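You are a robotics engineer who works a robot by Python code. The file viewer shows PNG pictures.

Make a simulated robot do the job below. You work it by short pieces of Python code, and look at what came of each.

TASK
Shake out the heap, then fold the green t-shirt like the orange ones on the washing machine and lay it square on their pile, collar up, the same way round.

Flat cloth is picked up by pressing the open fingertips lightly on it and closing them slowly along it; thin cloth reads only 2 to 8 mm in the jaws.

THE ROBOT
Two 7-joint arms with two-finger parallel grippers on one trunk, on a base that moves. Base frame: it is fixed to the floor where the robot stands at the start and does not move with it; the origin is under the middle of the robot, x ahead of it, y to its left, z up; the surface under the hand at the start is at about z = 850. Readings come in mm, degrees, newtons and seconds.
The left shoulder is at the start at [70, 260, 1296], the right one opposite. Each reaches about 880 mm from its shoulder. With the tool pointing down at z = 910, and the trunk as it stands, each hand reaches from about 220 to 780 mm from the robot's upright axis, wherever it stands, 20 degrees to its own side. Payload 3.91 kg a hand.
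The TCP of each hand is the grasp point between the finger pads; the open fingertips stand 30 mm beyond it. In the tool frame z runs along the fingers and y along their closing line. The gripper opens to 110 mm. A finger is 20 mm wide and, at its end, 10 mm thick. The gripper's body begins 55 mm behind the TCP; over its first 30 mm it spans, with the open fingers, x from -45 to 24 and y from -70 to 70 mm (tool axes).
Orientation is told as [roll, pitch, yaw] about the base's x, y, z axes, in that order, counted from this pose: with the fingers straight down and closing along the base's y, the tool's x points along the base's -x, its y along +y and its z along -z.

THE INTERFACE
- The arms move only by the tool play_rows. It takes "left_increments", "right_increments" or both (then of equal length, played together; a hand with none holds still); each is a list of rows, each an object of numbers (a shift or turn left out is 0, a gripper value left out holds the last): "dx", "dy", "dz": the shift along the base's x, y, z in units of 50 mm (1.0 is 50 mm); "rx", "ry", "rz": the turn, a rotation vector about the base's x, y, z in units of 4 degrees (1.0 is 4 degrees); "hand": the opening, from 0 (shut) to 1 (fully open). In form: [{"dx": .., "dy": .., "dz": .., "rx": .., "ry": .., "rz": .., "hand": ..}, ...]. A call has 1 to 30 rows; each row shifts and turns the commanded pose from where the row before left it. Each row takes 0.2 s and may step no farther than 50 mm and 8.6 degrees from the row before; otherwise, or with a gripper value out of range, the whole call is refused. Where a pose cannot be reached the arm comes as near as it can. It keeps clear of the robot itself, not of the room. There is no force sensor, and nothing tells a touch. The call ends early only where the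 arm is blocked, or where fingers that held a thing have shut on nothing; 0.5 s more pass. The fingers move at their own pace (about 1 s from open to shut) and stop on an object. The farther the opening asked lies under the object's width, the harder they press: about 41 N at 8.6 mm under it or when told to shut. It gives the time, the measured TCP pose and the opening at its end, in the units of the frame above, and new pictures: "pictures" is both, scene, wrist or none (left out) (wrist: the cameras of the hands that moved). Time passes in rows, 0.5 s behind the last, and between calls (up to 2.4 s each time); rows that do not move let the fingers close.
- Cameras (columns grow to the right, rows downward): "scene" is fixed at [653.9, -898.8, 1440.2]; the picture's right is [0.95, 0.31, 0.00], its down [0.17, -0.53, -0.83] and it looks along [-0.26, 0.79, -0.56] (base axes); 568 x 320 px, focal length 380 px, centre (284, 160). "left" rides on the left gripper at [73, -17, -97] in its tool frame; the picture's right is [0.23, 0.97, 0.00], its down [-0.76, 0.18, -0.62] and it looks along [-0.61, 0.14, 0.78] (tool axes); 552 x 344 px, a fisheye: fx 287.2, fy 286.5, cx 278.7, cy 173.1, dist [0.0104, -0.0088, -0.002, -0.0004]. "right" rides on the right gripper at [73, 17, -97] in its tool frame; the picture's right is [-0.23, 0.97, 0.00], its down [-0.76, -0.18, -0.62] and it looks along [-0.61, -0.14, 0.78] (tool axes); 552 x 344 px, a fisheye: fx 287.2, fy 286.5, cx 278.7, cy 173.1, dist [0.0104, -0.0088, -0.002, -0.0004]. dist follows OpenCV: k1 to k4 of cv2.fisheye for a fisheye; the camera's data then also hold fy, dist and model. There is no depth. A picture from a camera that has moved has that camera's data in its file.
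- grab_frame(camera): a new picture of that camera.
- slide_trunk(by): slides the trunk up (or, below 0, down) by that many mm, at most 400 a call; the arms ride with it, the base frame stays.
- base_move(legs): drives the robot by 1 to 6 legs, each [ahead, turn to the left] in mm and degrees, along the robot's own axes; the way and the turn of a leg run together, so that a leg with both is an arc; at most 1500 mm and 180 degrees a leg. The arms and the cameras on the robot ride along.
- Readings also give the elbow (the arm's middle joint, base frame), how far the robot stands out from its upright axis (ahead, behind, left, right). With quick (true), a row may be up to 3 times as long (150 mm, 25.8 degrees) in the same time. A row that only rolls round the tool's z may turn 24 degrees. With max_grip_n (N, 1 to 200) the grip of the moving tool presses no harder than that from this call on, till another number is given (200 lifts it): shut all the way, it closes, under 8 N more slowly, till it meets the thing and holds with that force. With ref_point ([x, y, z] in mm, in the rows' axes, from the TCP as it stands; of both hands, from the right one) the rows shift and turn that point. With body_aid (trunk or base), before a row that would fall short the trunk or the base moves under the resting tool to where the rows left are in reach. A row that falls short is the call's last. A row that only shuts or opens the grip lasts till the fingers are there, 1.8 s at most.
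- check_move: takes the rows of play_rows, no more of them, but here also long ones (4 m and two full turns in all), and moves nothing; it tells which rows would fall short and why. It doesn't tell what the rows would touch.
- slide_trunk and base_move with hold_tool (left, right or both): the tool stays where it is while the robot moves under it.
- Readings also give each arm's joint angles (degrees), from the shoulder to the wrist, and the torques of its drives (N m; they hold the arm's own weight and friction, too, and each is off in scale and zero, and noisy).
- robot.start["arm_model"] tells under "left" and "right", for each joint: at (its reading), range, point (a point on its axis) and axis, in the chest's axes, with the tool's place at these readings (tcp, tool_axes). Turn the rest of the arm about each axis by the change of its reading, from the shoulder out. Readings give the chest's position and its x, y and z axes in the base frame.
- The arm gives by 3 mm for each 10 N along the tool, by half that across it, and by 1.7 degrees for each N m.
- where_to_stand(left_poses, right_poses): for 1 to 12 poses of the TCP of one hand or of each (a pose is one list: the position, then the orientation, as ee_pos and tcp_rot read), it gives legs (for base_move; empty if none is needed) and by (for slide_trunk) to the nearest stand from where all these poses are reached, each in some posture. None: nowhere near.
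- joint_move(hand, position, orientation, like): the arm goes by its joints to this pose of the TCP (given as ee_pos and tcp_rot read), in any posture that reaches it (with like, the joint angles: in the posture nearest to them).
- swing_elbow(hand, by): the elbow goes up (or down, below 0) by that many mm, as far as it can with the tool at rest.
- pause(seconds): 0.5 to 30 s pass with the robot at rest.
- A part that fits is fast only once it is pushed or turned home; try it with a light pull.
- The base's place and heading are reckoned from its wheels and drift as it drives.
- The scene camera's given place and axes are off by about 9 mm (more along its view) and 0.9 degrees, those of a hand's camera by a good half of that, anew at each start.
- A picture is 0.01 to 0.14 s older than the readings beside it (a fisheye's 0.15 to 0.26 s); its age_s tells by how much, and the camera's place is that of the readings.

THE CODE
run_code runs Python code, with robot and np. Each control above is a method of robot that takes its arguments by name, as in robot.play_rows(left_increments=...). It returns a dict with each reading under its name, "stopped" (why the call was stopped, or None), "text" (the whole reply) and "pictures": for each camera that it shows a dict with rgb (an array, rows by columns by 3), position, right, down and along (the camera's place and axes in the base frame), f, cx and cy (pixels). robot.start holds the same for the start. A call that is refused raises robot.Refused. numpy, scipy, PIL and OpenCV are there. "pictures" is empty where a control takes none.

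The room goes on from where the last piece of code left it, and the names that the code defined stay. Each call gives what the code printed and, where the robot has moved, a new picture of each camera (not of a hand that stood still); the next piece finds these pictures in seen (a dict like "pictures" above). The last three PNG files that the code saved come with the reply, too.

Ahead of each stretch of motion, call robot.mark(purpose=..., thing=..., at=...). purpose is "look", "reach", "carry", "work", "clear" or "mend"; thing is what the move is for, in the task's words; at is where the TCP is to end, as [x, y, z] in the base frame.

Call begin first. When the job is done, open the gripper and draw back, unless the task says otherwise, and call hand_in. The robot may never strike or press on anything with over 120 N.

Request:
begin()

```text
The code runs in /workdir/runs/start0.
clock: 0.0
left_ee_pos: [457.2, -4.3, 1192.0]
left_tcp_rot: [0.0, 0.0, 0.0]
left_finger_gap: 110.2
left_joint angles: [136.4, -4.6, -123.4, 101.9, -43.8, 38.2, -161.5]
left_joint torques: [17.65, 6.84, 7.26, -2.89, -0.17, 0.25, 0.07]
left_elbow: [341.0, 204.0, 1556.0]
right_ee_pos: [423.6, -490.2, 1145.0]
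right_tcp_rot: [0.0, 0.0, 0.0]
right_finger_gap: 110.2
right_joint angles: [-26.1, 129.0, 13.6, 113.4, -59.2, 24.4, 134.0]
right_joint torques: [13.22, 12.28, 6.08, -3.74, -0.08, 0.05, -0.06]
right_elbow: [204.0, -550.0, 1501.0]
trunk travel left (down, up): [-806.0, 134.0]
robot x, y, heading: [-3.0, -0.2, -0.1]
stands out: [510.0, 280.0, 320.0, 630.0]
chest position: [0.2, -0.3, 1295.6]
chest axes: [[1.0, 0.0, -0.0002], [0.0, 1.0, 0.0002], [0.0002, -0.0002, 1.0]]
at 0 s; pictures: scene, right, left
```

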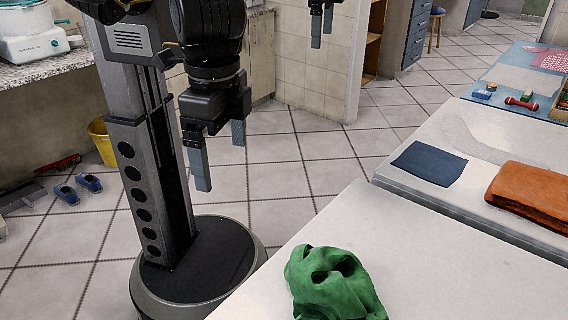

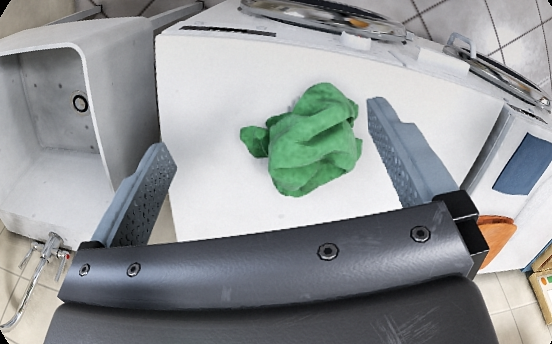

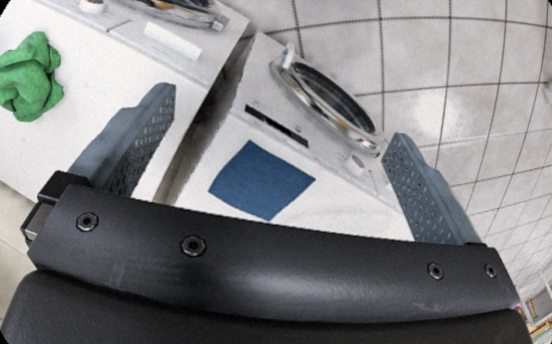

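```python
import numpy as np, cv2, json
from PIL import Image
s=robot.start
for k,v in s.items():
    if k not in('pictures',): print(k, v if k!='text' else '')
for k,p in s['pictures'].items():
    print(k,{a:b for a,b in p.items() if a!='rgb'})
    im=Image.fromarray(p['rgb']); im.resize((im.width*3,im.height*3),Image.LANCZOS).save(f's_{k}.png')
```

```text
stopped None
text 
clock 0.0
left_ee_pos [457.2, -4.3, 1192.0]
left_tcp_rot [0.0, 0.0, 0.0]
left_finger_gap 110.2
left_joint angles [136.4, -4.6, -123.4, 101.9, -43.8, 38.2, -161.5]
left_joint torques [17.65, 6.84, 7.26, -2.89, -0.17, 0.25, 0.07]
left_elbow [341.0, 204.0, 1556.0]
right_ee_pos [423.6, -490.2, 1145.0]
right_tcp_rot [0.0, 0.0, 0.0]
right_finger_gap 110.2
right_joint angles [-26.1, 129.0, 13.6, 113.4, -59.2, 24.4, 134.0]
right_joint torques [13.22, 12.28, 6.08, -3.74, -0.08, 0.05, -0.06]
right_elbow [204.0, -550.0, 1501.0]
trunk travel left (down, up) [-806.0, 134.0]
robot x, y, heading [-3.0, -0.2, -0.1]
stands out [510.0, 280.0, 320.0, 630.0]
chest position [0.2, -0.3, 1295.6]
chest axes [[1.0, 0.0, -0.0002], [0.0, 1.0, 0.0002], [0.0002, -0.0002, 1.0]]
arm_model {'left': {'at': [136.41, -4.6, -123.43, 101.86, -43.77, 38.2, -161.5], 'range': [[-66.0, 170.0], [-23.0, 147.0], [-147.0, 147.0], [2.0, 144.0], [-84.0, 84.0], [-115.0, 115.0], [-172.0, 172.0]], 'point': [[69.8, 188.1, 0.0], [69.8, 260.5, 0.0], [147.8, 251.4, 82.0], [340.8, 204.4, 260.0], [411.2, 11.5, 147.5], [456.7, -3.7, 86.6], [456.8, -3.8, 31.6]], 'axis': [[0.0, -1.0, 0.0002], [-0.7244, 0.0002, 0.6894], [-0.6872, 0.0801, -0.7221], [0.6351, 0.549, -0.5435], [-0.745, 0.2493, -0.6187], [0.3174, 0.9483, 0.0], [-0.0004, 0.0002, 1.0]], 'slides': [False, False, False, False, False, False, False], 'tcp': [456.8, -3.8, -103.4], 'tool_axes': [[-1.0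, 0.0, -0.0004], [0.0, 1.0, -0.0002], [0.0004, -0.0002, -1.0]]}, 'right': {'at': [-26.08, 128.95, 13.6, 113.45, -59.24, 24.43, 134.04], 'range': [[-66.0, 170.0], [-23.0, 147.0], [-147.0, 147.0], [2.0, 144.0], [-84.0, 84.0], [-115.0, 115.0], [-172.0, 172.0]], 'point': [[69.8, -187.5, 0.1], [69.8, -259.8, 0.1], [101.2, -348.1, 64.3], [203.9, -549.5, 205.7], [401.0, -466.5, 110.4], [423.3, -489.6, 39.9], [423.3, -489.6, -15.1]], 'axis': [[0.0, -1.0, 0.0002], [-0.8983, 0.0001, 0.4394], [0.2763, -0.7775, 0.5649], [0.121, 0.6112, 0.7822], [0.6328, -0.6546, 0.4136], [0.7191, 0.6949, -0.0003], [-0.0002, -0.0003, -1.0]], 'slides': [False, False, False, False, False, False, False], 'tcp': [423.2, -489.7, -150.1], 'tool_axes': [[-1.0, 0.0003, 0.0002], [0.0003, 1.0, -0.0003], [-0.0002, -0.0003, -1.0]]}}
scene {'position': array([ 653.9, -898.8, 1440.2]), 'right': array([0.9504, 0.311 , 0.    ]), 'down': array([ 0.1743, -0.5325, -0.8283]), 'along': array([-0.2576,  0.7872, -0.5603]), 'f': 380.2, 'cx': 284.0, 'cy': 160.0, 'age_s': 0.061}
right {'position': array([ 351.2, -473.2, 1242.8]), 'right': array([ 2.262e-01,  9.741e-01, -9.000e-04]), 'down': array([ 0.7623, -0.1765,  0.6227]), 'along': array([ 0.6064, -0.1415, -0.7824]), 'f': 287.2, 'cx': 278.7, 'cy': 173.1, 'fy': 286.5, 'dist': array([ 0.0104, -0.0088, -0.002 , -0.0004]), 'model': 'fisheye', 'age_s': 0.186}
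left {'position': array([ 383. ,  -21.5, 1289.2]), 'right': array([-2.284e-01,  9.736e-01, -3.000e-04]), 'down': array([0.7614, 0.1789, 0.6231]), 'along': array([ 0.6067,  0.1421, -0.7821]), 'f': 287.2, 'cx': 278.7, 'cy': 173.1, 'fy': 286.5, 'dist': array([ 0.0104, -0.0088, -0.002 , -0.0004]), 'model': 'fisheye', 'age_s': 0.229}
at 0 s; pictures: s_scene.png, s_right.png, s_left.png
```

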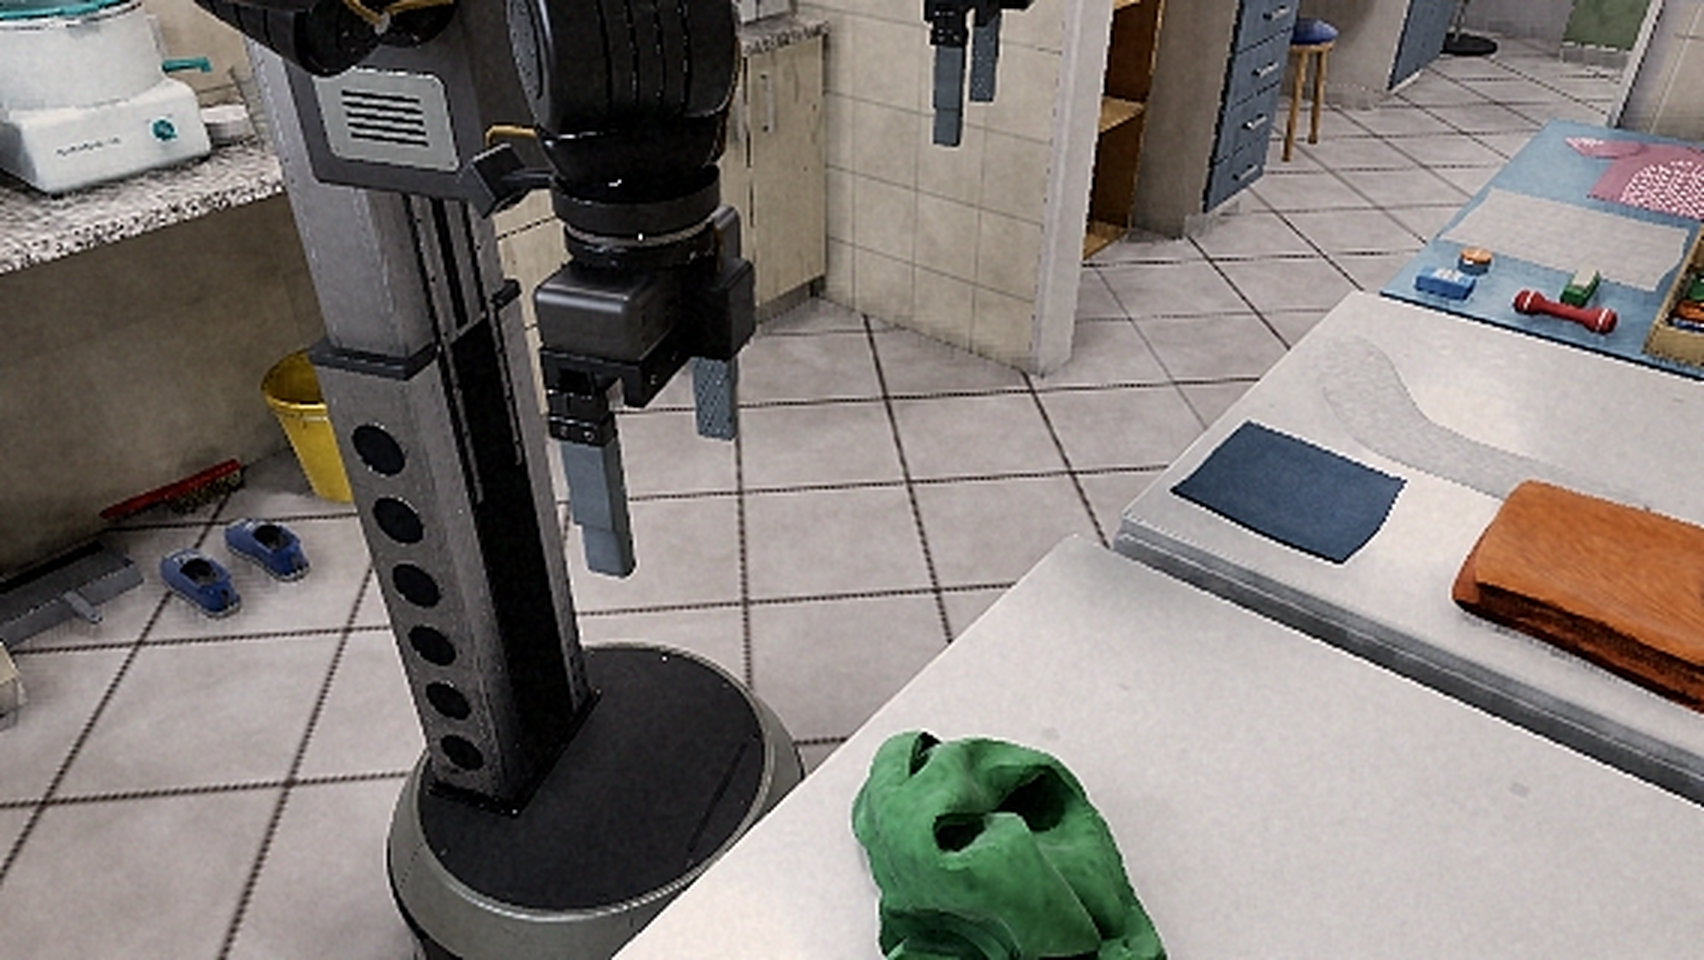

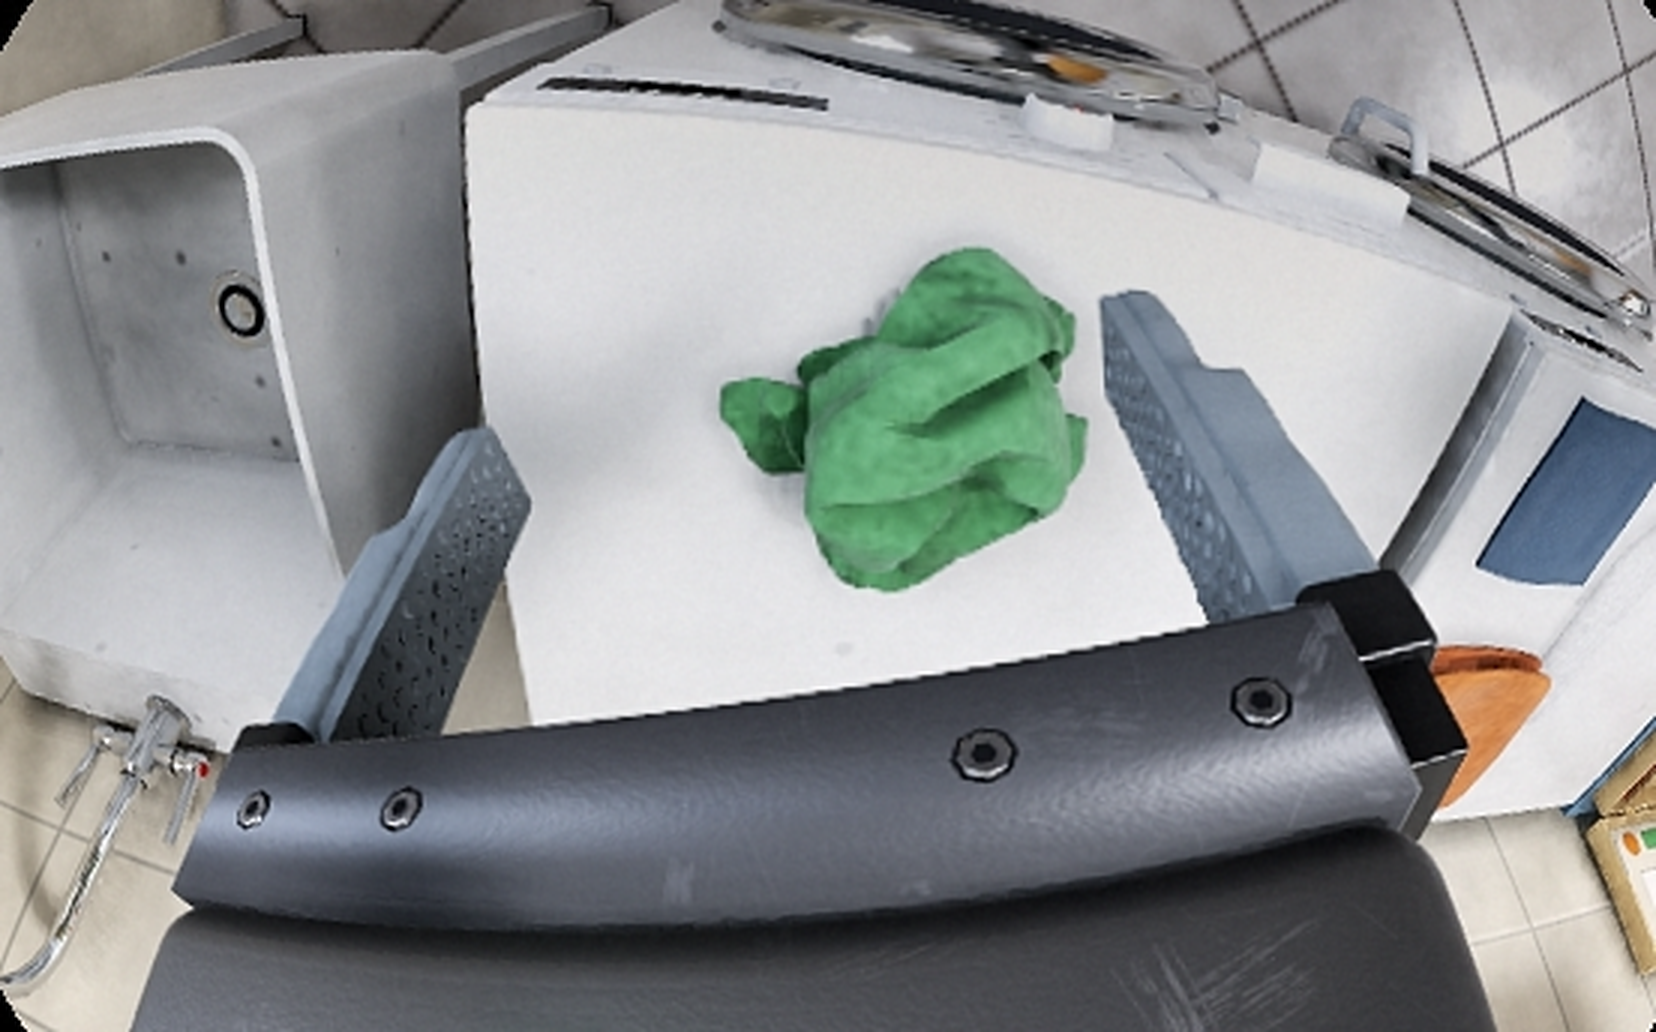

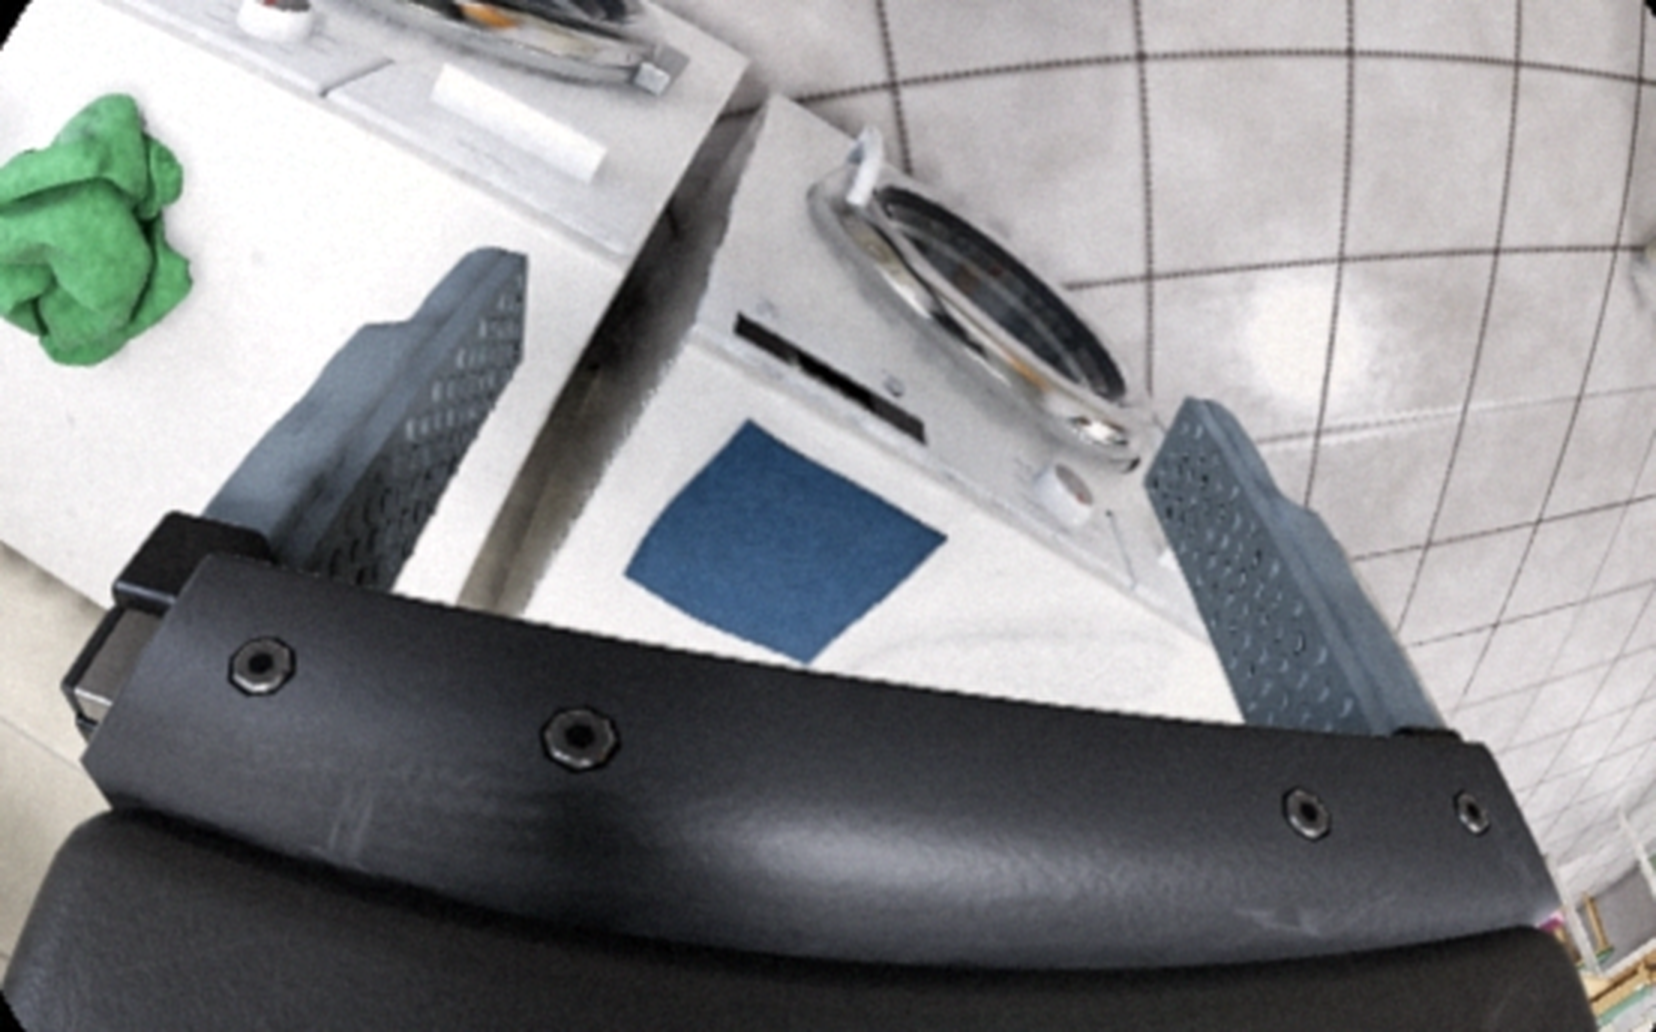

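```python
from scipy.spatial.transform import Rotation as Rot
def ray(p,u,v):
    u=np.asarray(u,float);v=np.asarray(v,float)
    x=(u-p['cx'])/p['f'];y=(v-p['cy'])/p.get('fy',p['f'])
    if p.get('model')=='fisheye':
        td=np.hypot(x,y);k=p['dist'];t=td.copy()
        for i in range(12):
            t=t-(t*(1+k[0]*t**2+k[1]*t**4+k[2]*t**6+k[3]*t**8)-td)/(1+3*k[0]*t**2+5*k[1]*t**4+7*k[2]*t**6+9*k[3]*t**8)
        sc=np.sin(t)/np.maximum(td,1e-9);x=x*sc;y=y*sc;z=np.cos(t)
    else: z=np.ones_like(x)
    d=x[...,None]*p['right']+y[...,None]*p['down']+z[...,None]*p['along']
    return d/np.linalg.norm(d,axis=-1,keepdims=True)
def bp(p,u,v,z=850):
    d=ray(p,u,v);t=(z-p['position'][2])/d[...,2]
    return p['position']+d*t[...,None]
def proj(p,P):
    q=np.asarray(P,float)-p['position']
    x=q@p['right'];y=q@p['down'];z=q@p['along']
    if p.get('model')=='fisheye':
        r=np.hypot(x,y);t=np.arctan2(r,z);k=p['dist']
        td=t*(1+k[0]*t**2+k[1]*t**4+k[2]*t**6+k[3]*t**8)
        s=td/np.maximum(r,1e-9)
        u=p['cx']+p['f']*x*s;v=p['cy']+p['fy']*y*s
        bad=t>1.35
    else:
        u=p['cx']+p['f']*x/z;v=p['cy']+p['f']*y/z;bad=z<=0
    return np.stack([np.where(bad,-1e4,u),np.where(bad,-1e4,v)],-1)
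def tri(obs):
    A=np.zeros((3,3));b=np.zeros(3);L=[]
    for p,u,v in obs:
        d=ray(p,u,v);M=np.eye(3)-np.outer(d,d);A+=M;b+=M@p['position'];L.append((M,p['position']))
    X=np.linalg.solve(A,b)
    return X,[round(float(np.linalg.norm(M@(X-o))),1) for M,o in L]
def ortho(p,xr,yr,z=850,s=1.0,grid=50,name=None):
    # up = +x, left = +y
    xs=np.arange(xr[1],xr[0],-1/s);ys=np.arange(yr[1],yr[0],-1/s)
    Y,X=np.meshgrid(ys,xs)
    uv=proj(p,np.stack([X,Y,np.full_like(X,z)],-1)).astype(np.float32)
    im=cv2.remap(p['rgb'],uv[...,0],uv[...,1],cv2.INTER_CUBIC)
    im=np.ascontiguousarray(im)
    if grid:
        ov=im.copy()
        for x in range(int(np.ceil(xr[0]/grid))*grid,int(xr[1])+1,grid):
            r=int((xr[1]-x)*s);cv2.line(ov,(0,r),(im.shape[1],r),(255,0,0) if x%100==0 else (255,160,0),1)
        for y in range(int(np.ceil(yr[0]/grid))*grid,int(yr[1])+1,grid):
            c=int((yr[1]-y)*s);cv2.line(ov,(c,0),(c,im.shape[0]),(255,0,0) if y%100==0 else (255,160,0),1)
        im=cv2.addWeighted(ov,0.3,im,0.7,0)
        for x in range(int(np.ceil(xr[0]/100))*100,int(xr[1])+1,100):
            cv2.putText(im,str(x),(2,int((xr[1]-x)*s)-2),0,0.45,(255,0,255),1)
        for y in range(int(np.ceil(yr[0]/100))*100,int(yr[1])+1,100):
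            cv2.putText(im,str(y),(int((yr[1]-y)*s)+2,12),0,0.45,(255,0,255),1)
    if name: Image.fromarray(im).save(name)
    return im
def big(p,name,k=3,box=None):
    im=Image.fromarray(p['rgb'])
    if box: im=im.crop(box)
    im.resize((im.width*k,im.height*k),Image.LANCZOS).save(name)
P0=robot.start['pictures']
for k in P0: ortho(P0[k],(150,1200),(-1000,650),name=f'o_{k}.png')
```

```text
at 0 s; pictures: o_scene.png, o_right.png, o_left.png
```

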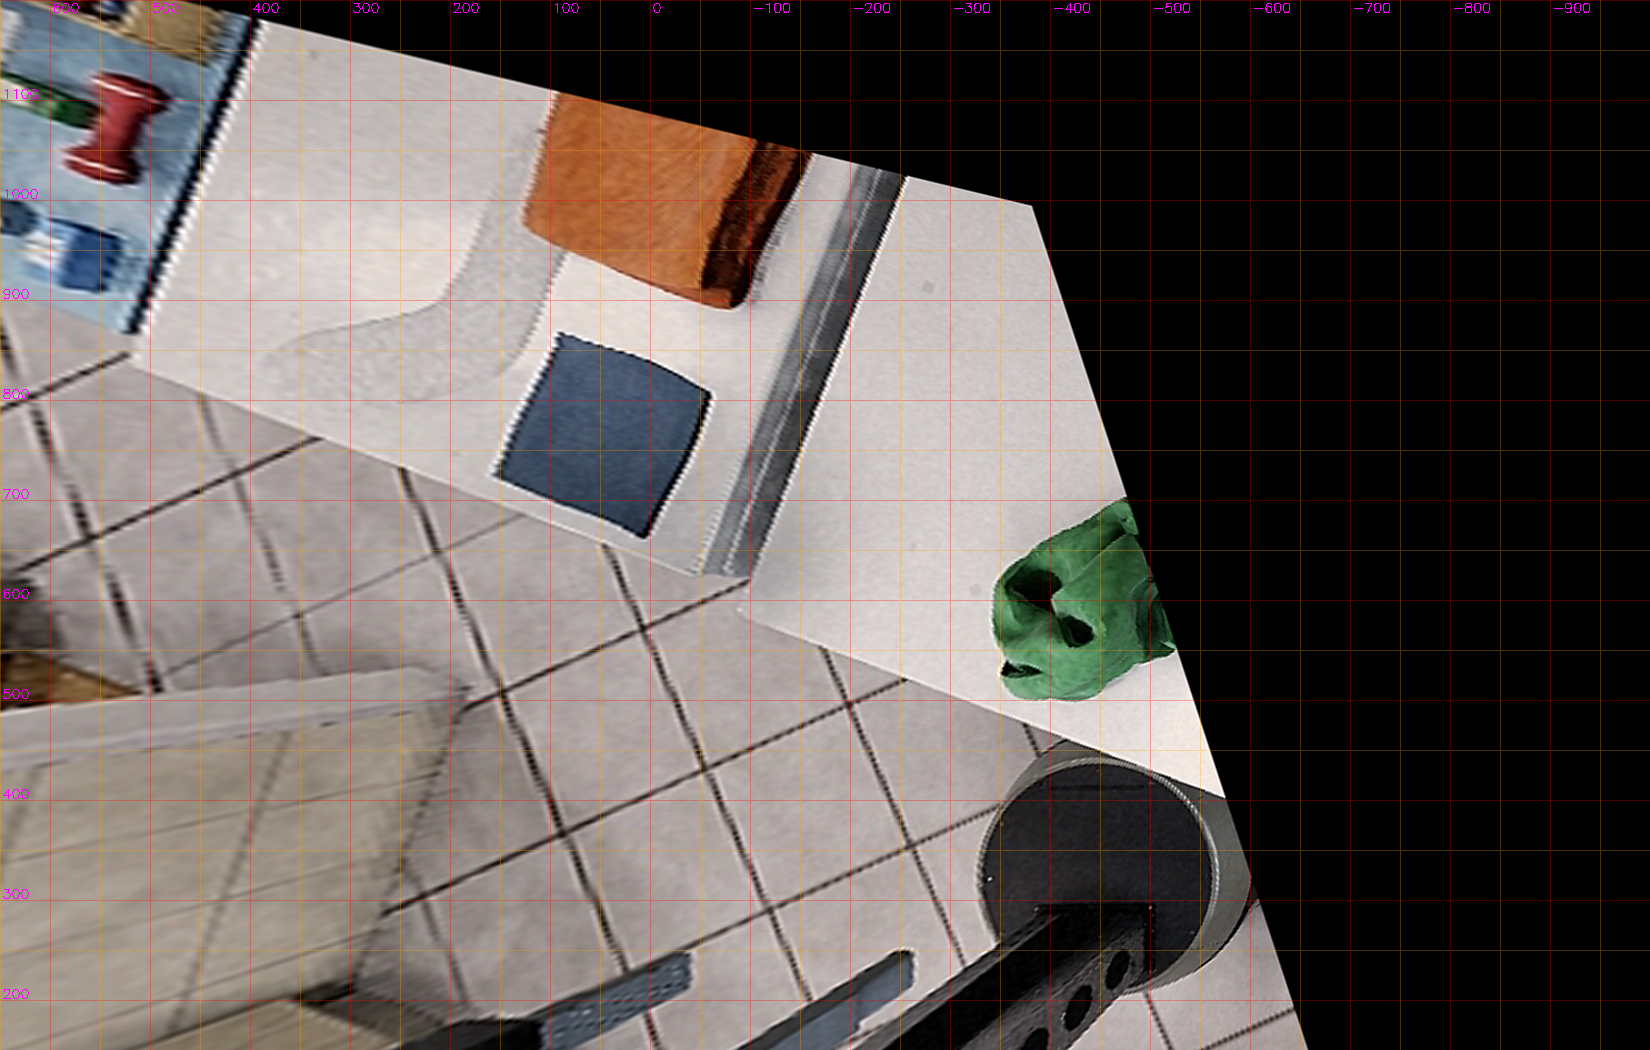

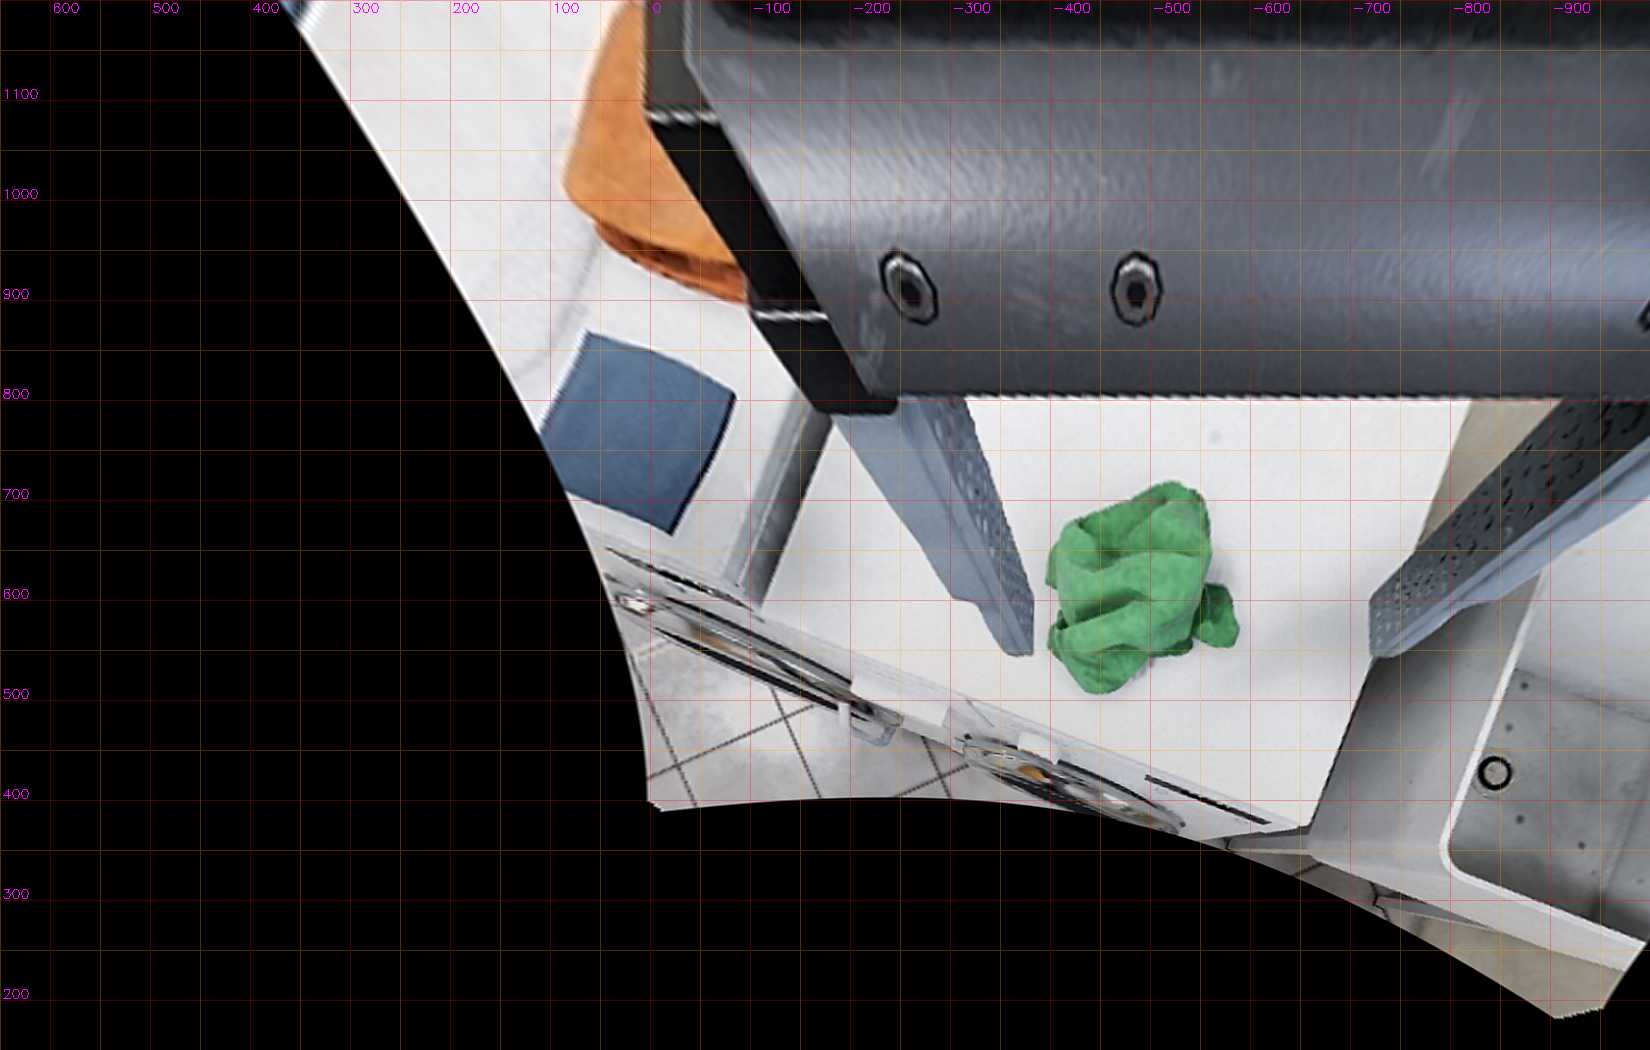

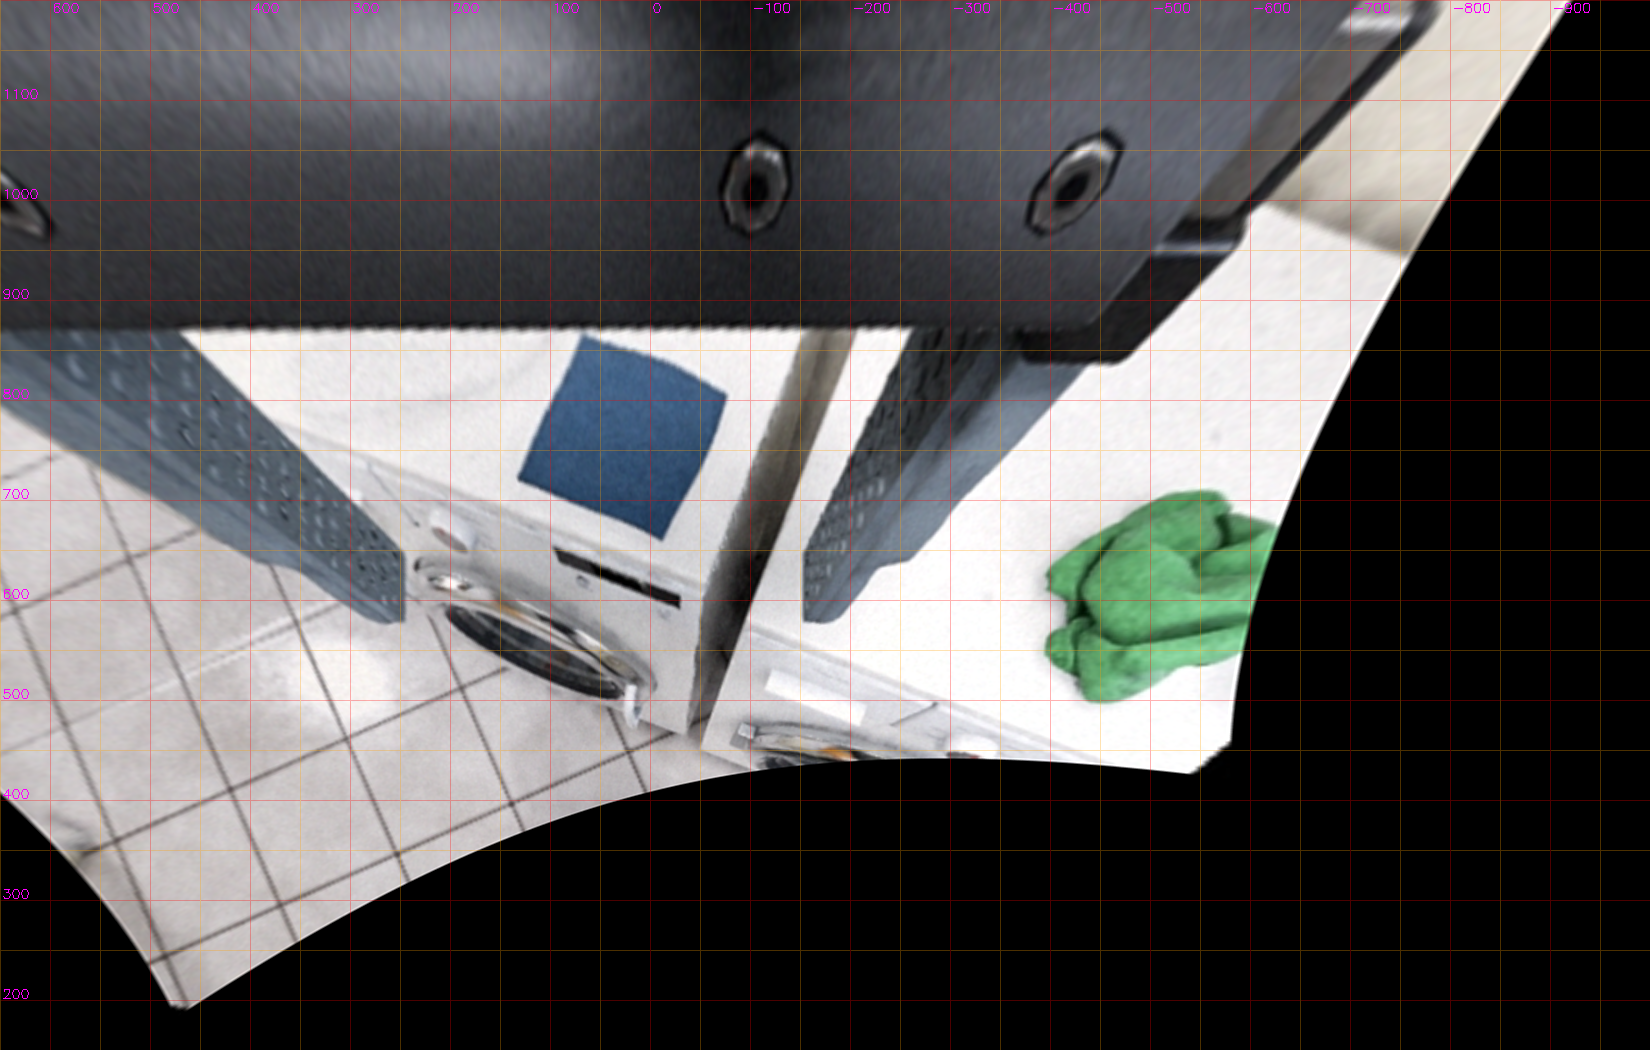

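```python
S=P0['scene'];Rr=P0['right'];Lf=P0['left']
for z in (150,200,250,300,350):
    pts=np.array([bp(S,u/3,v/3,z) for u,v in [(388,850),(410,770),(620,645),(700,655),(765,705),(803,775),(410,920)]])[:,:2]
    A=np.c_[2*pts,np.ones(len(pts))];c=np.linalg.lstsq(A,(pts**2).sum(1),rcond=None)[0]
    print(z,c[:2].round(),np.sqrt(c[2]+c[0]**2+c[1]**2).round())
print('corner FR',bp(Rr,468/3,108/3),'side',bp(Rr,533/3,722/3),bp(Rr,482/3,400/3))
print('corner FL',bp(Lf,628/3,268/3),bp(Lf,460/3,603/3),bp(Rr,1520/3,305/3),bp(Rr,1380/3,565/3), bp(S,1073/3,533/3))
print('back',bp(Lf,5/3,543/3),bp(Lf,105/3,608/3))
print('blue',tri([(Lf,750/3,420/3),(Rr,1585/3,398/3)]),tri([(Lf,625/3,574/3),(Rr,1477/3,567/3)]),tri([(Lf,807/3,663/3),(Rr,1583/3,585/3)]))
print('handle',tri([(Lf,870/3,130/3),(Rr,1360/3,102/3)]))
print('floor corner',bp(Lf,748/3,62/3,10),bp(Lf,775/3,95/3,10))
print('hinge',tri([(Lf,655/3,80/3),(Rr,1228/3,108/3)]))
print('knob',tri([(Lf,275/3,5/3),(Rr,1075/3,108/3)]))
```

```text
150 [-42.  51.] 292.0
200 [-15.  14.] 281.0
250 [ 12. -23.] 270.0
300 [ 39. -59.] 258.0
350 [ 66. -96.] 247.0
corner FR [ 375.95365851 -656.53754445  850.        ] side [ 798.48971108 -818.19307204  850.        ] [ 528.48939278 -716.79400934  850.        ]
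corner FL [577.50029855 -93.5026015  850.        ] [ 868.6140289  -201.68251564  850.        ] [ 586.92404446 -102.14281845  850.        ] [ 782.71737919 -178.84374924  850.        ] [589.48381573 -87.88512911 850.        ]
back [ 945.15084671 -750.66942533  850.        ] [ 996.52270012 -615.11578091  850.        ]
blue (array([668.70362052,  -9.746593  , 843.82058535]), [3.2, 3.2]) (array([814.10943482, -75.9127345 , 844.17657458]), [2.2, 2.2]) (array([872.72663668,  69.58335184, 846.1236902 ]), [2.3, 2.3])
handle (array([579.56160002,  59.21958502, 374.14945156]), [5.0, 5.0])
floor corner [ 587.54166055 -103.45843761   10.        ] [628.98984589 -55.09426448  10.        ]
hinge (array([ 547.41604467, -154.49089893,  486.03332942]), [3.9, 3.9])
knob (array([ 459.48876357, -367.77770864,  779.73037132]), [3.9, 3.9])
at 0 s; pictures: none, as the robot has not moved
```

```python
R0=np.diag([-1.,1,-1])
TH=-20.5
RT=Rot.from_euler('z',TH,degrees=True).as_matrix()
OT=RT@np.array([235.,-185,0])
def W(p): return OT+RT@np.asarray(p,float)      # table frame -> base frame
def Lc(p): return (np.asarray(p,float)-OT)@RT   # base -> table frame
def rpy2R(a): return Rot.from_euler('xyz',a,degrees=True).as_matrix()@R0
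def R2rpy(R): return Rot.from_matrix(R@R0).as_euler('xyz',degrees=True)
last=dict(robot.start)
def pose(h): return np.array(last[h+'_ee_pos'],float),rpy2R(last[h+'_tcp_rot'])
def upd(r):
    for k,v in r.items():
        if k not in('pictures',): last[k]=v
    if r.get('stopped'): print('STOPPED',r['stopped'])
    return r
def show():
    for h in('left','right'):
        p,R=pose(h)
        print(h,'T',Lc(p).round(1),'rpyT',R2rpy(RT.T@R).round(1),'gap',last[h+'_finger_gap'],'q',last[h+'_joint angles'],'elbT',Lc(last[h+'_elbow']).round())
    print('base',last['robot x, y, heading'],'chest',last['chest position'],'t',last['clock'])
def rows_from(Ps,Rs,hands=None):
    out=[]
    for i in range(1,len(Ps)):
        d=(Ps[i]-Ps[i-1])/50;rv=np.degrees(Rot.from_matrix(Rs[i]@Rs[i-1].T).as_rotvec())/4
        r=dict(dx=float(d[0]),dy=float(d[1]),dz=float(d[2]),rx=float(rv[0]),ry=float(rv[1]),rz=float(rv[2]))
        if hands is not None and hands[i] is not None: r['hand']=float(np.clip(hands[i],0,1))
        out.append(r)
    return out
def ease(n):
    v=np.ones(n)
    if n>=4: v[0]=v[-1]=0.5
    return np.r_[0,np.cumsum(v)/v.sum()]
def line(p0,Ra,p1,Rb,n):
    rv=Rot.from_matrix(Rb@Ra.T).as_rotvec();s=ease(n)
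    return [p0+(p1-p0)*t for t in s],[Rot.from_rotvec(rv*t).as_matrix()@Ra for t in s]
l=rows_from(*line(*pose('left'),np.array([560,400,1200.]),rpy2R([0,0,15]),11))
r=rows_from(*line(*pose('right'),np.array([350,-130,1250.]),rpy2R([0,0,0]),11))
print(robot.check_move(left_increments=l,right_increments=r)['text'])
print(OT)
```

```text
left hand would fall short: row 6, 7, 8, 9, 10, 11 (row 6: joint 3, 7 at its end (1 is at the shoulder); short by 41.0 mm and 1.0 degrees; another posture of the arm reaches the last pose; with body_aid the robot looks for a place from which the rows are in reach)
right hand would fall short: row 6, 7, 8, 9, 10, 11 (row 6: joint 2, 7 at its end (1 is at the shoulder); short by 15.0 mm and 0.0 degrees; another posture of the arm reaches the last pose; with body_aid the robot looks for a place from which the rows are in reach)
[ 155.32959894 -255.58308961    0.        ]
at 0 s; pictures: scene
```

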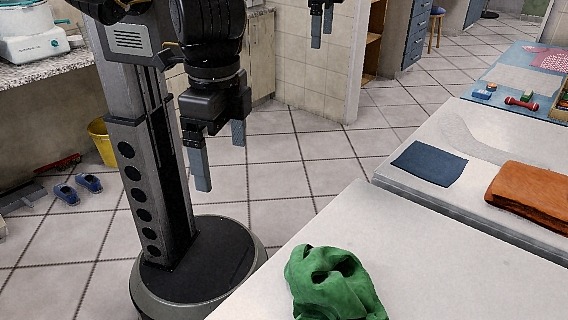

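```python
from scipy.optimize import least_squares
AM=robot.start['arm_model']
def rodr(a,t):
    K=np.array([[0,-a[2],a[1]],[a[2],0,-a[0]],[-a[1],a[0],0]]);return np.eye(3)+np.sin(t)*K+(1-np.cos(t))*K@K
MM={h:dict(at=np.array(AM[h]['at']),rng=np.array(AM[h]['range']),pt=np.array(AM[h]['point']),ax=np.array([np.array(a)/np.linalg.norm(a) for a in AM[h]['axis']]),tcp=np.array(AM[h]['tcp']),R=Rot.from_matrix(np.array(AM[h]['tool_axes']).T).as_matrix()) for h in AM}
def fk(h,q,full=False):
    m=MM[h];R=np.eye(3);t=np.zeros(3);pts=[];axs=[]
    for i in range(7):
        pts.append(R@m['pt'][i]+t);axs.append(R@m['ax'][i])
        Ri=rodr(m['ax'][i],np.radians(q[i]-m['at'][i]));ti=m['pt'][i]-Ri@m['pt'][i]
        t=R@ti+t;R=R@Ri
    if full: return R@m['tcp']+t,R@m['R'],np.array(pts),np.array(axs)
    return R@m['tcp']+t,R@m['R']
def ik(h,p,R,q0,center=0.0,it=60):
    m=MM[h];q=np.array(q0,float);mid=m['rng'].mean(1);half=(m['rng'][:,1]-m['rng'][:,0])/2
    for k in range(it):
        pp,RR,pts,axs=fk(h,q,True)
        e=np.r_[(p-pp)/300,Rot.from_matrix(R@RR.T).as_rotvec()]
        J=np.r_[np.cross(axs,pp-pts).T/300,axs.T]
        Jp=J.T@np.linalg.inv(J@J.T+1e-4*np.eye(6))
        dq=Jp@e
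        if center and k<it-8:
            x=(q-mid)/half;g=-(x**3+0.1*x)/half*100
            dq+=center*(np.eye(7)-Jp@J)@g
        n=np.abs(dq).max()
        if n>0.3:dq*=0.3/n
        q=np.clip(q+np.degrees(dq),m['rng'][:,0],m['rng'][:,1])
        if not center and np.linalg.norm(e)<1e-4:break
    pp,RR=fk(h,q)
    return q,np.linalg.norm(p-pp)+300*np.linalg.norm(Rot.from_matrix(R@RR.T).as_rotvec())
def sols(h,p,R,n=25,seed=0):
    rg=np.random.default_rng(seed);m=MM[h];out=[]
    for i in range(n):
        q0=rg.uniform(m['rng'][:,0],m['rng'][:,1])
        q,e=ik(h,p,R,q0,center=0.3,it=120)
        if e<1.5 and not any(np.abs(q-o).max()<15 for o in out): out.append(q)
    return out
np.set_printoptions(suppress=True,linewidth=170,precision=1)
C=np.array([0,0,1296.])
for h in('left','right'):
    print(h,'zero',fk(h,np.zeros(7),True)[2].round())
    sg=1 if h=='left' else -1
    for p,a in [([560,400*sg,1200],[0,0,15*sg]),([350,130*sg,1250],[0,0,0]),([500,100*sg,880],[0,0,0]),([500,100*sg,880],[0,0,-90*sg]),([500,100*sg,880],[0,0,90*sg]),([520,100*sg,1500],[0,-90,0])]:
        print(p,a)
        for q in sols(h,np.array(p)-C,rpy2R(a)):
            print('   ',q.round(),'elb',(fk(h,q,True)[2][3]+C).round())
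```

```text
left zero [[  70.  188.    0.]
 [  70.  260.   -0.]
 [  70.  260. -114.]
 [ 101.  260. -378.]
 [  70.  260. -611.]
 [  70.  260. -688.]
 [  70.  260. -743.]]
[560, 400, 1200] [0, 0, 15]
    [ 128.   -8.  126.   88.   62.   39. -152.] elb [ 378.  231. 1516.]
    [ 130.   37. -134.   85.  -77.   32.  145.] elb [ 325.  470. 1484.]
[350, 130, 1250] [0, 0, 0]
    [ 139.   22. -102.  132.  -63.   38. -155.] elb [ 311.  375. 1565.]
[500, 100, 880] [0, 0, 0]
    [  82.   12. -109.   89.  -69.   -7.  167.] elb [ 441.  309. 1234.]
[500, 100, 880] [0, 0, -90]
    [  85.   10. -116.   90.  -64.   -4.   79.] elb [ 445.  301. 1252.]
[500, 100, 880] [0, 0, 90]
    [  87.   10. -119.   90.  -61.   -3.  -99.] elb [ 446.  297. 1262.]
[520, 100, 1500] [0, -90, 0]
    [ 163.    5. -119.  126.  -75.  -32. -149.] elb [ 196.  269. 1654.]
right zero [[  70. -188.    0.]
 [  70. -260.    0.]
 [  70. -260. -113.]
 [ 101. -260. -378.]
 [  70. -260. -610.]
 [  70. -260. -688.]
 [  70. -260. -743.]]
[560, -400, 1200] [0, 0, -15]
    [ 128.   -8.  126.   88.   62.   39. -152.] elb [ 378. -231. 1516.]
    [ 130.   37. -134.   85.  -77.   32.  145.] elb [ 324. -469. 1484.]
[350, -130, 1250] [0, 0, 0]
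    [ 139.   22. -102.  132.  -63.   38. -155.] elb [ 311. -375. 1565.]
[500, -100, 880] [0, 0, 0]
    [  82.   12. -109.   89.  -69.   -7.  167.] elb [ 441. -309. 1234.]
[500, -100, 880] [0, 0, 90]
    [  85.   10. -116.   90.  -64.   -4.   79.] elb [ 445. -301. 1252.]
[500, -100, 880] [0, 0, -90]
    [  87.   10. -119.   90.  -61.   -3.  -99.] elb [ 446. -297. 1262.]
[520, -100, 1500] [0, -90, 0]
    [ 163.    6. -119.  126.  -75.  -32. -149.] elb [ 196. -269. 1654.]
at 0 s; pictures: none, as the robot has not moved
```

```python
print(fk('left',np.zeros(7),True)[3].round(2).tolist(), fk('left',np.zeros(7))[1].round(2).tolist())
def margin(h,q):
    m=MM[h];return np.minimum(q-m['rng'][:,0],m['rng'][:,1]-q).min()
def ikb(h,p,R,q0,w=0.0,qref=None):
    m=MM[h];mid=m['rng'].mean(1);half=(m['rng'][:,1]-m['rng'][:,0])/2
    def f(q):
        pp,RR=fk(h,q);e=np.r_[(pp-p),300*Rot.from_matrix(RR@R.T).as_rotvec()]
        return np.r_[e,w*((q-mid)/half)**3]
    r=least_squares(f,np.clip(q0,m['rng'][:,0]+.1,m['rng'][:,1]-.1),bounds=(m['rng'][:,0],m['rng'][:,1]),max_nfev=60)
    return r.x,np.linalg.norm(r.fun[:6])
def sols(h,p,R,n=14,seed=0):
    rg=np.random.default_rng(seed);m=MM[h];out=[]
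    for i in range(n):
        q0=rg.uniform(m['rng'][:,0],m['rng'][:,1])*0.7
        q,e=ikb(h,p,R,q0,w=3)
        if e<1.5 and not any(np.abs(q-o).max()<20 for o in out): out.append(q)
    return out
import time
t0=time.time()
h='left';sg=1
for p,a in [([560,400*sg,1200],[0,0,15*sg]),([350,130*sg,1250],[0,0,0]),([500,100*sg,880],[0,0,0]),([500,100*sg,880],[0,0,-90*sg]),([500,100*sg,880],[0,0,90*sg]),([500,100*sg,880],[0,-35,0]),([520,100*sg,1500],[0,-90,0])]:
    print(p,a)
    for q in sols(h,np.array(p)-C,rpy2R(a)):
        print('   ',q.round(),'elb',(fk(h,q,True)[2][3]+C).round(),round(margin(h,q)))
print(time.time()-t0)
```

```text
[[0.0, -1.0, 0.0], [1.0, 0.0, 0.0], [-0.0, 0.0, 1.0], [0.0, -1.0, 0.0], [1.0, 0.0, 0.0], [0.0, -1.0, 0.0], [0.0, 0.0, 1.0]] [[-1.0, -0.0, -0.0], [-0.0, 1.0, -0.0], [0.0, -0.0, -1.0]]
[560, 400, 1200] [0, 0, 15]
    [ 131.   36. -136.   85.  -75.   33.  145.] elb [ 323.  467. 1489.] 9
    [ 127.   -9.  124.   88.   64.   38. -151.] elb [ 381.  228. 1512.] 14
    [-45. 146.  36.  87. -67.  37. 149.] elb [ 318.  456. 1507.] 1
[350, 130, 1250] [0, 0, 0]
    [ 140.   22. -103.  132.  -62.   38. -155.] elb [ 309.  374. 1568.] 12
[500, 100, 880] [0, 0, 0]
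    [  82.   12. -110.   89.  -69.   -7.  167.] elb [ 442.  308. 1235.] 5
[500, 100, 880] [0, 0, -90]
    [  86.   10. -116.   90.  -63.   -4.   80.] elb [ 445.  300. 1255.] 21
[500, 100, 880] [0, 0, 90]
    [  86.   10. -117.   90.  -62.   -4. -100.] elb [ 446.  299. 1258.] 22
[500, 100, 880] [0, -35, 0]
    [  8. -23. -22. 106.  84. -60. -72.] elb [148. 102. 960.] 0
    [ 23.  18. -56. 111.  10. -89.  49.] elb [229. 355. 965.] 26
    [  86.    5. -129.  108.  -62.  -49. -165.] elb [ 447.  267. 1252.] 7
[520, 100, 1500] [0, -90, 0]
    [ 163.    5. -120.  126.  -74.  -32. -149.] elb [ 193.  267. 1655.] 7
6.892490386962891
at 0 s; pictures: none, as the robot has not moved
```

```python
q,e=ikb('right',np.array([500,-150,1200])-C,rpy2R([0,0,90]),[120,15,-115,100,-62,25,100],w=3);print(q,e)
robot.mark(purpose='reach',thing='the heap (green t-shirt)',at=[500,-150,1200])
r=upd(robot.joint_move(hand='right',position=[500,-150,1200],orientation=[0,0,90],like=[float(a) for a in q]))
print(r['text'])
```

```text
[ 130.6   17.4 -120.2  105.6  -63.7   32.8   85.4] 0.016318124317349553
clock: 5.8
left_ee_pos: [457.5, -4.4, 1191.8]
left_tcp_rot: [0.0, 0.0, 0.0]
left_finger_gap: 110.2
left_joint angles: [136.4, -4.7, -123.4, 101.8, -43.8, 38.2, -161.5]
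left_joint torques: [17.65, 7.16, 7.07, -2.92, -0.17, 0.22, 0.06]
left_elbow: [341.0, 204.0, 1555.0]
right_ee_pos: [500.1, -149.9, 1200.0]
right_tcp_rot: [0.0, -0.1, 89.9]
right_finger_gap: 110.2
right_joint angles: [130.2, 17.7, -119.2, 105.5, -64.7, 32.5, 85.4]
right_joint torques: [19.84, -0.04, 5.83, -4.37, -0.17, 0.14, -0.1]
right_elbow: [361.0, -350.0, 1522.0]
trunk travel left (down, up): [-806.0, 134.0]
robot x, y, heading: [-3.0, -0.2, -0.1]
stands out: [570.0, 280.0, 320.0, 420.0]
chest position: [0.4, -0.0, 1295.8]
chest axes: [[1.0, 0.0, -0.0003], [0.0, 1.0, 0.0], [0.0003, 0.0, 1.0]]
at 6 s; pictures: scene, right
```

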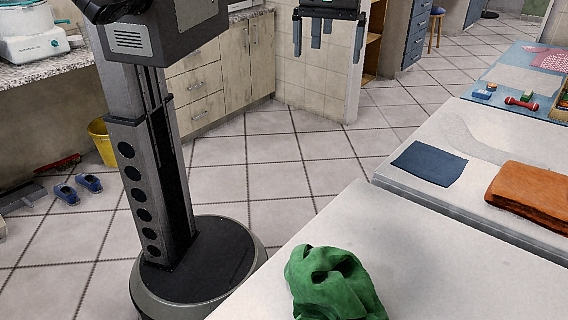

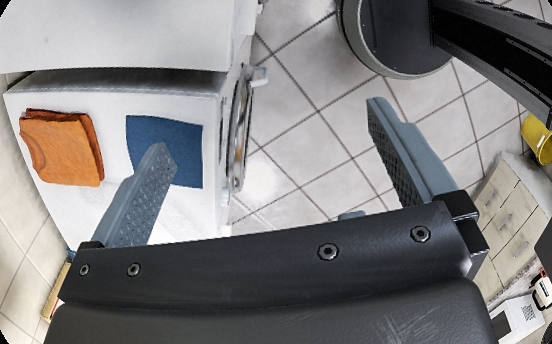

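```python
def toT(p):
    q=dict(p);q['position']=Lc(p['position'])
    for k in('right','down','along'): q[k]=p[k]@RT
    return q
P1={k:toT(v) for k,v in seen.items()}
P0T={k:toT(v) for k,v in P0.items()}
def avg(cam,n=4):
    fs=[robot.grab_frame(camera=cam) for i in range(n)]
    ps=[f['pictures'][cam] for f in fs]
    p=dict(ps[-1]);p['rgb']=np.mean([a['rgb'].astype(float) for a in ps],0).round().astype(np.uint8)
    return toT(p)
A1=avg('right')
big(A1,'a.png',8,(0,80,150,220))
ortho(A1,(550,1000),(300,700),z=885,s=2.5,name='b.png');
big(P0T['scene'],'c.png',10,(470,140,568,250))
```

```text
at 6 s; pictures: a.png, b.png, c.png
```

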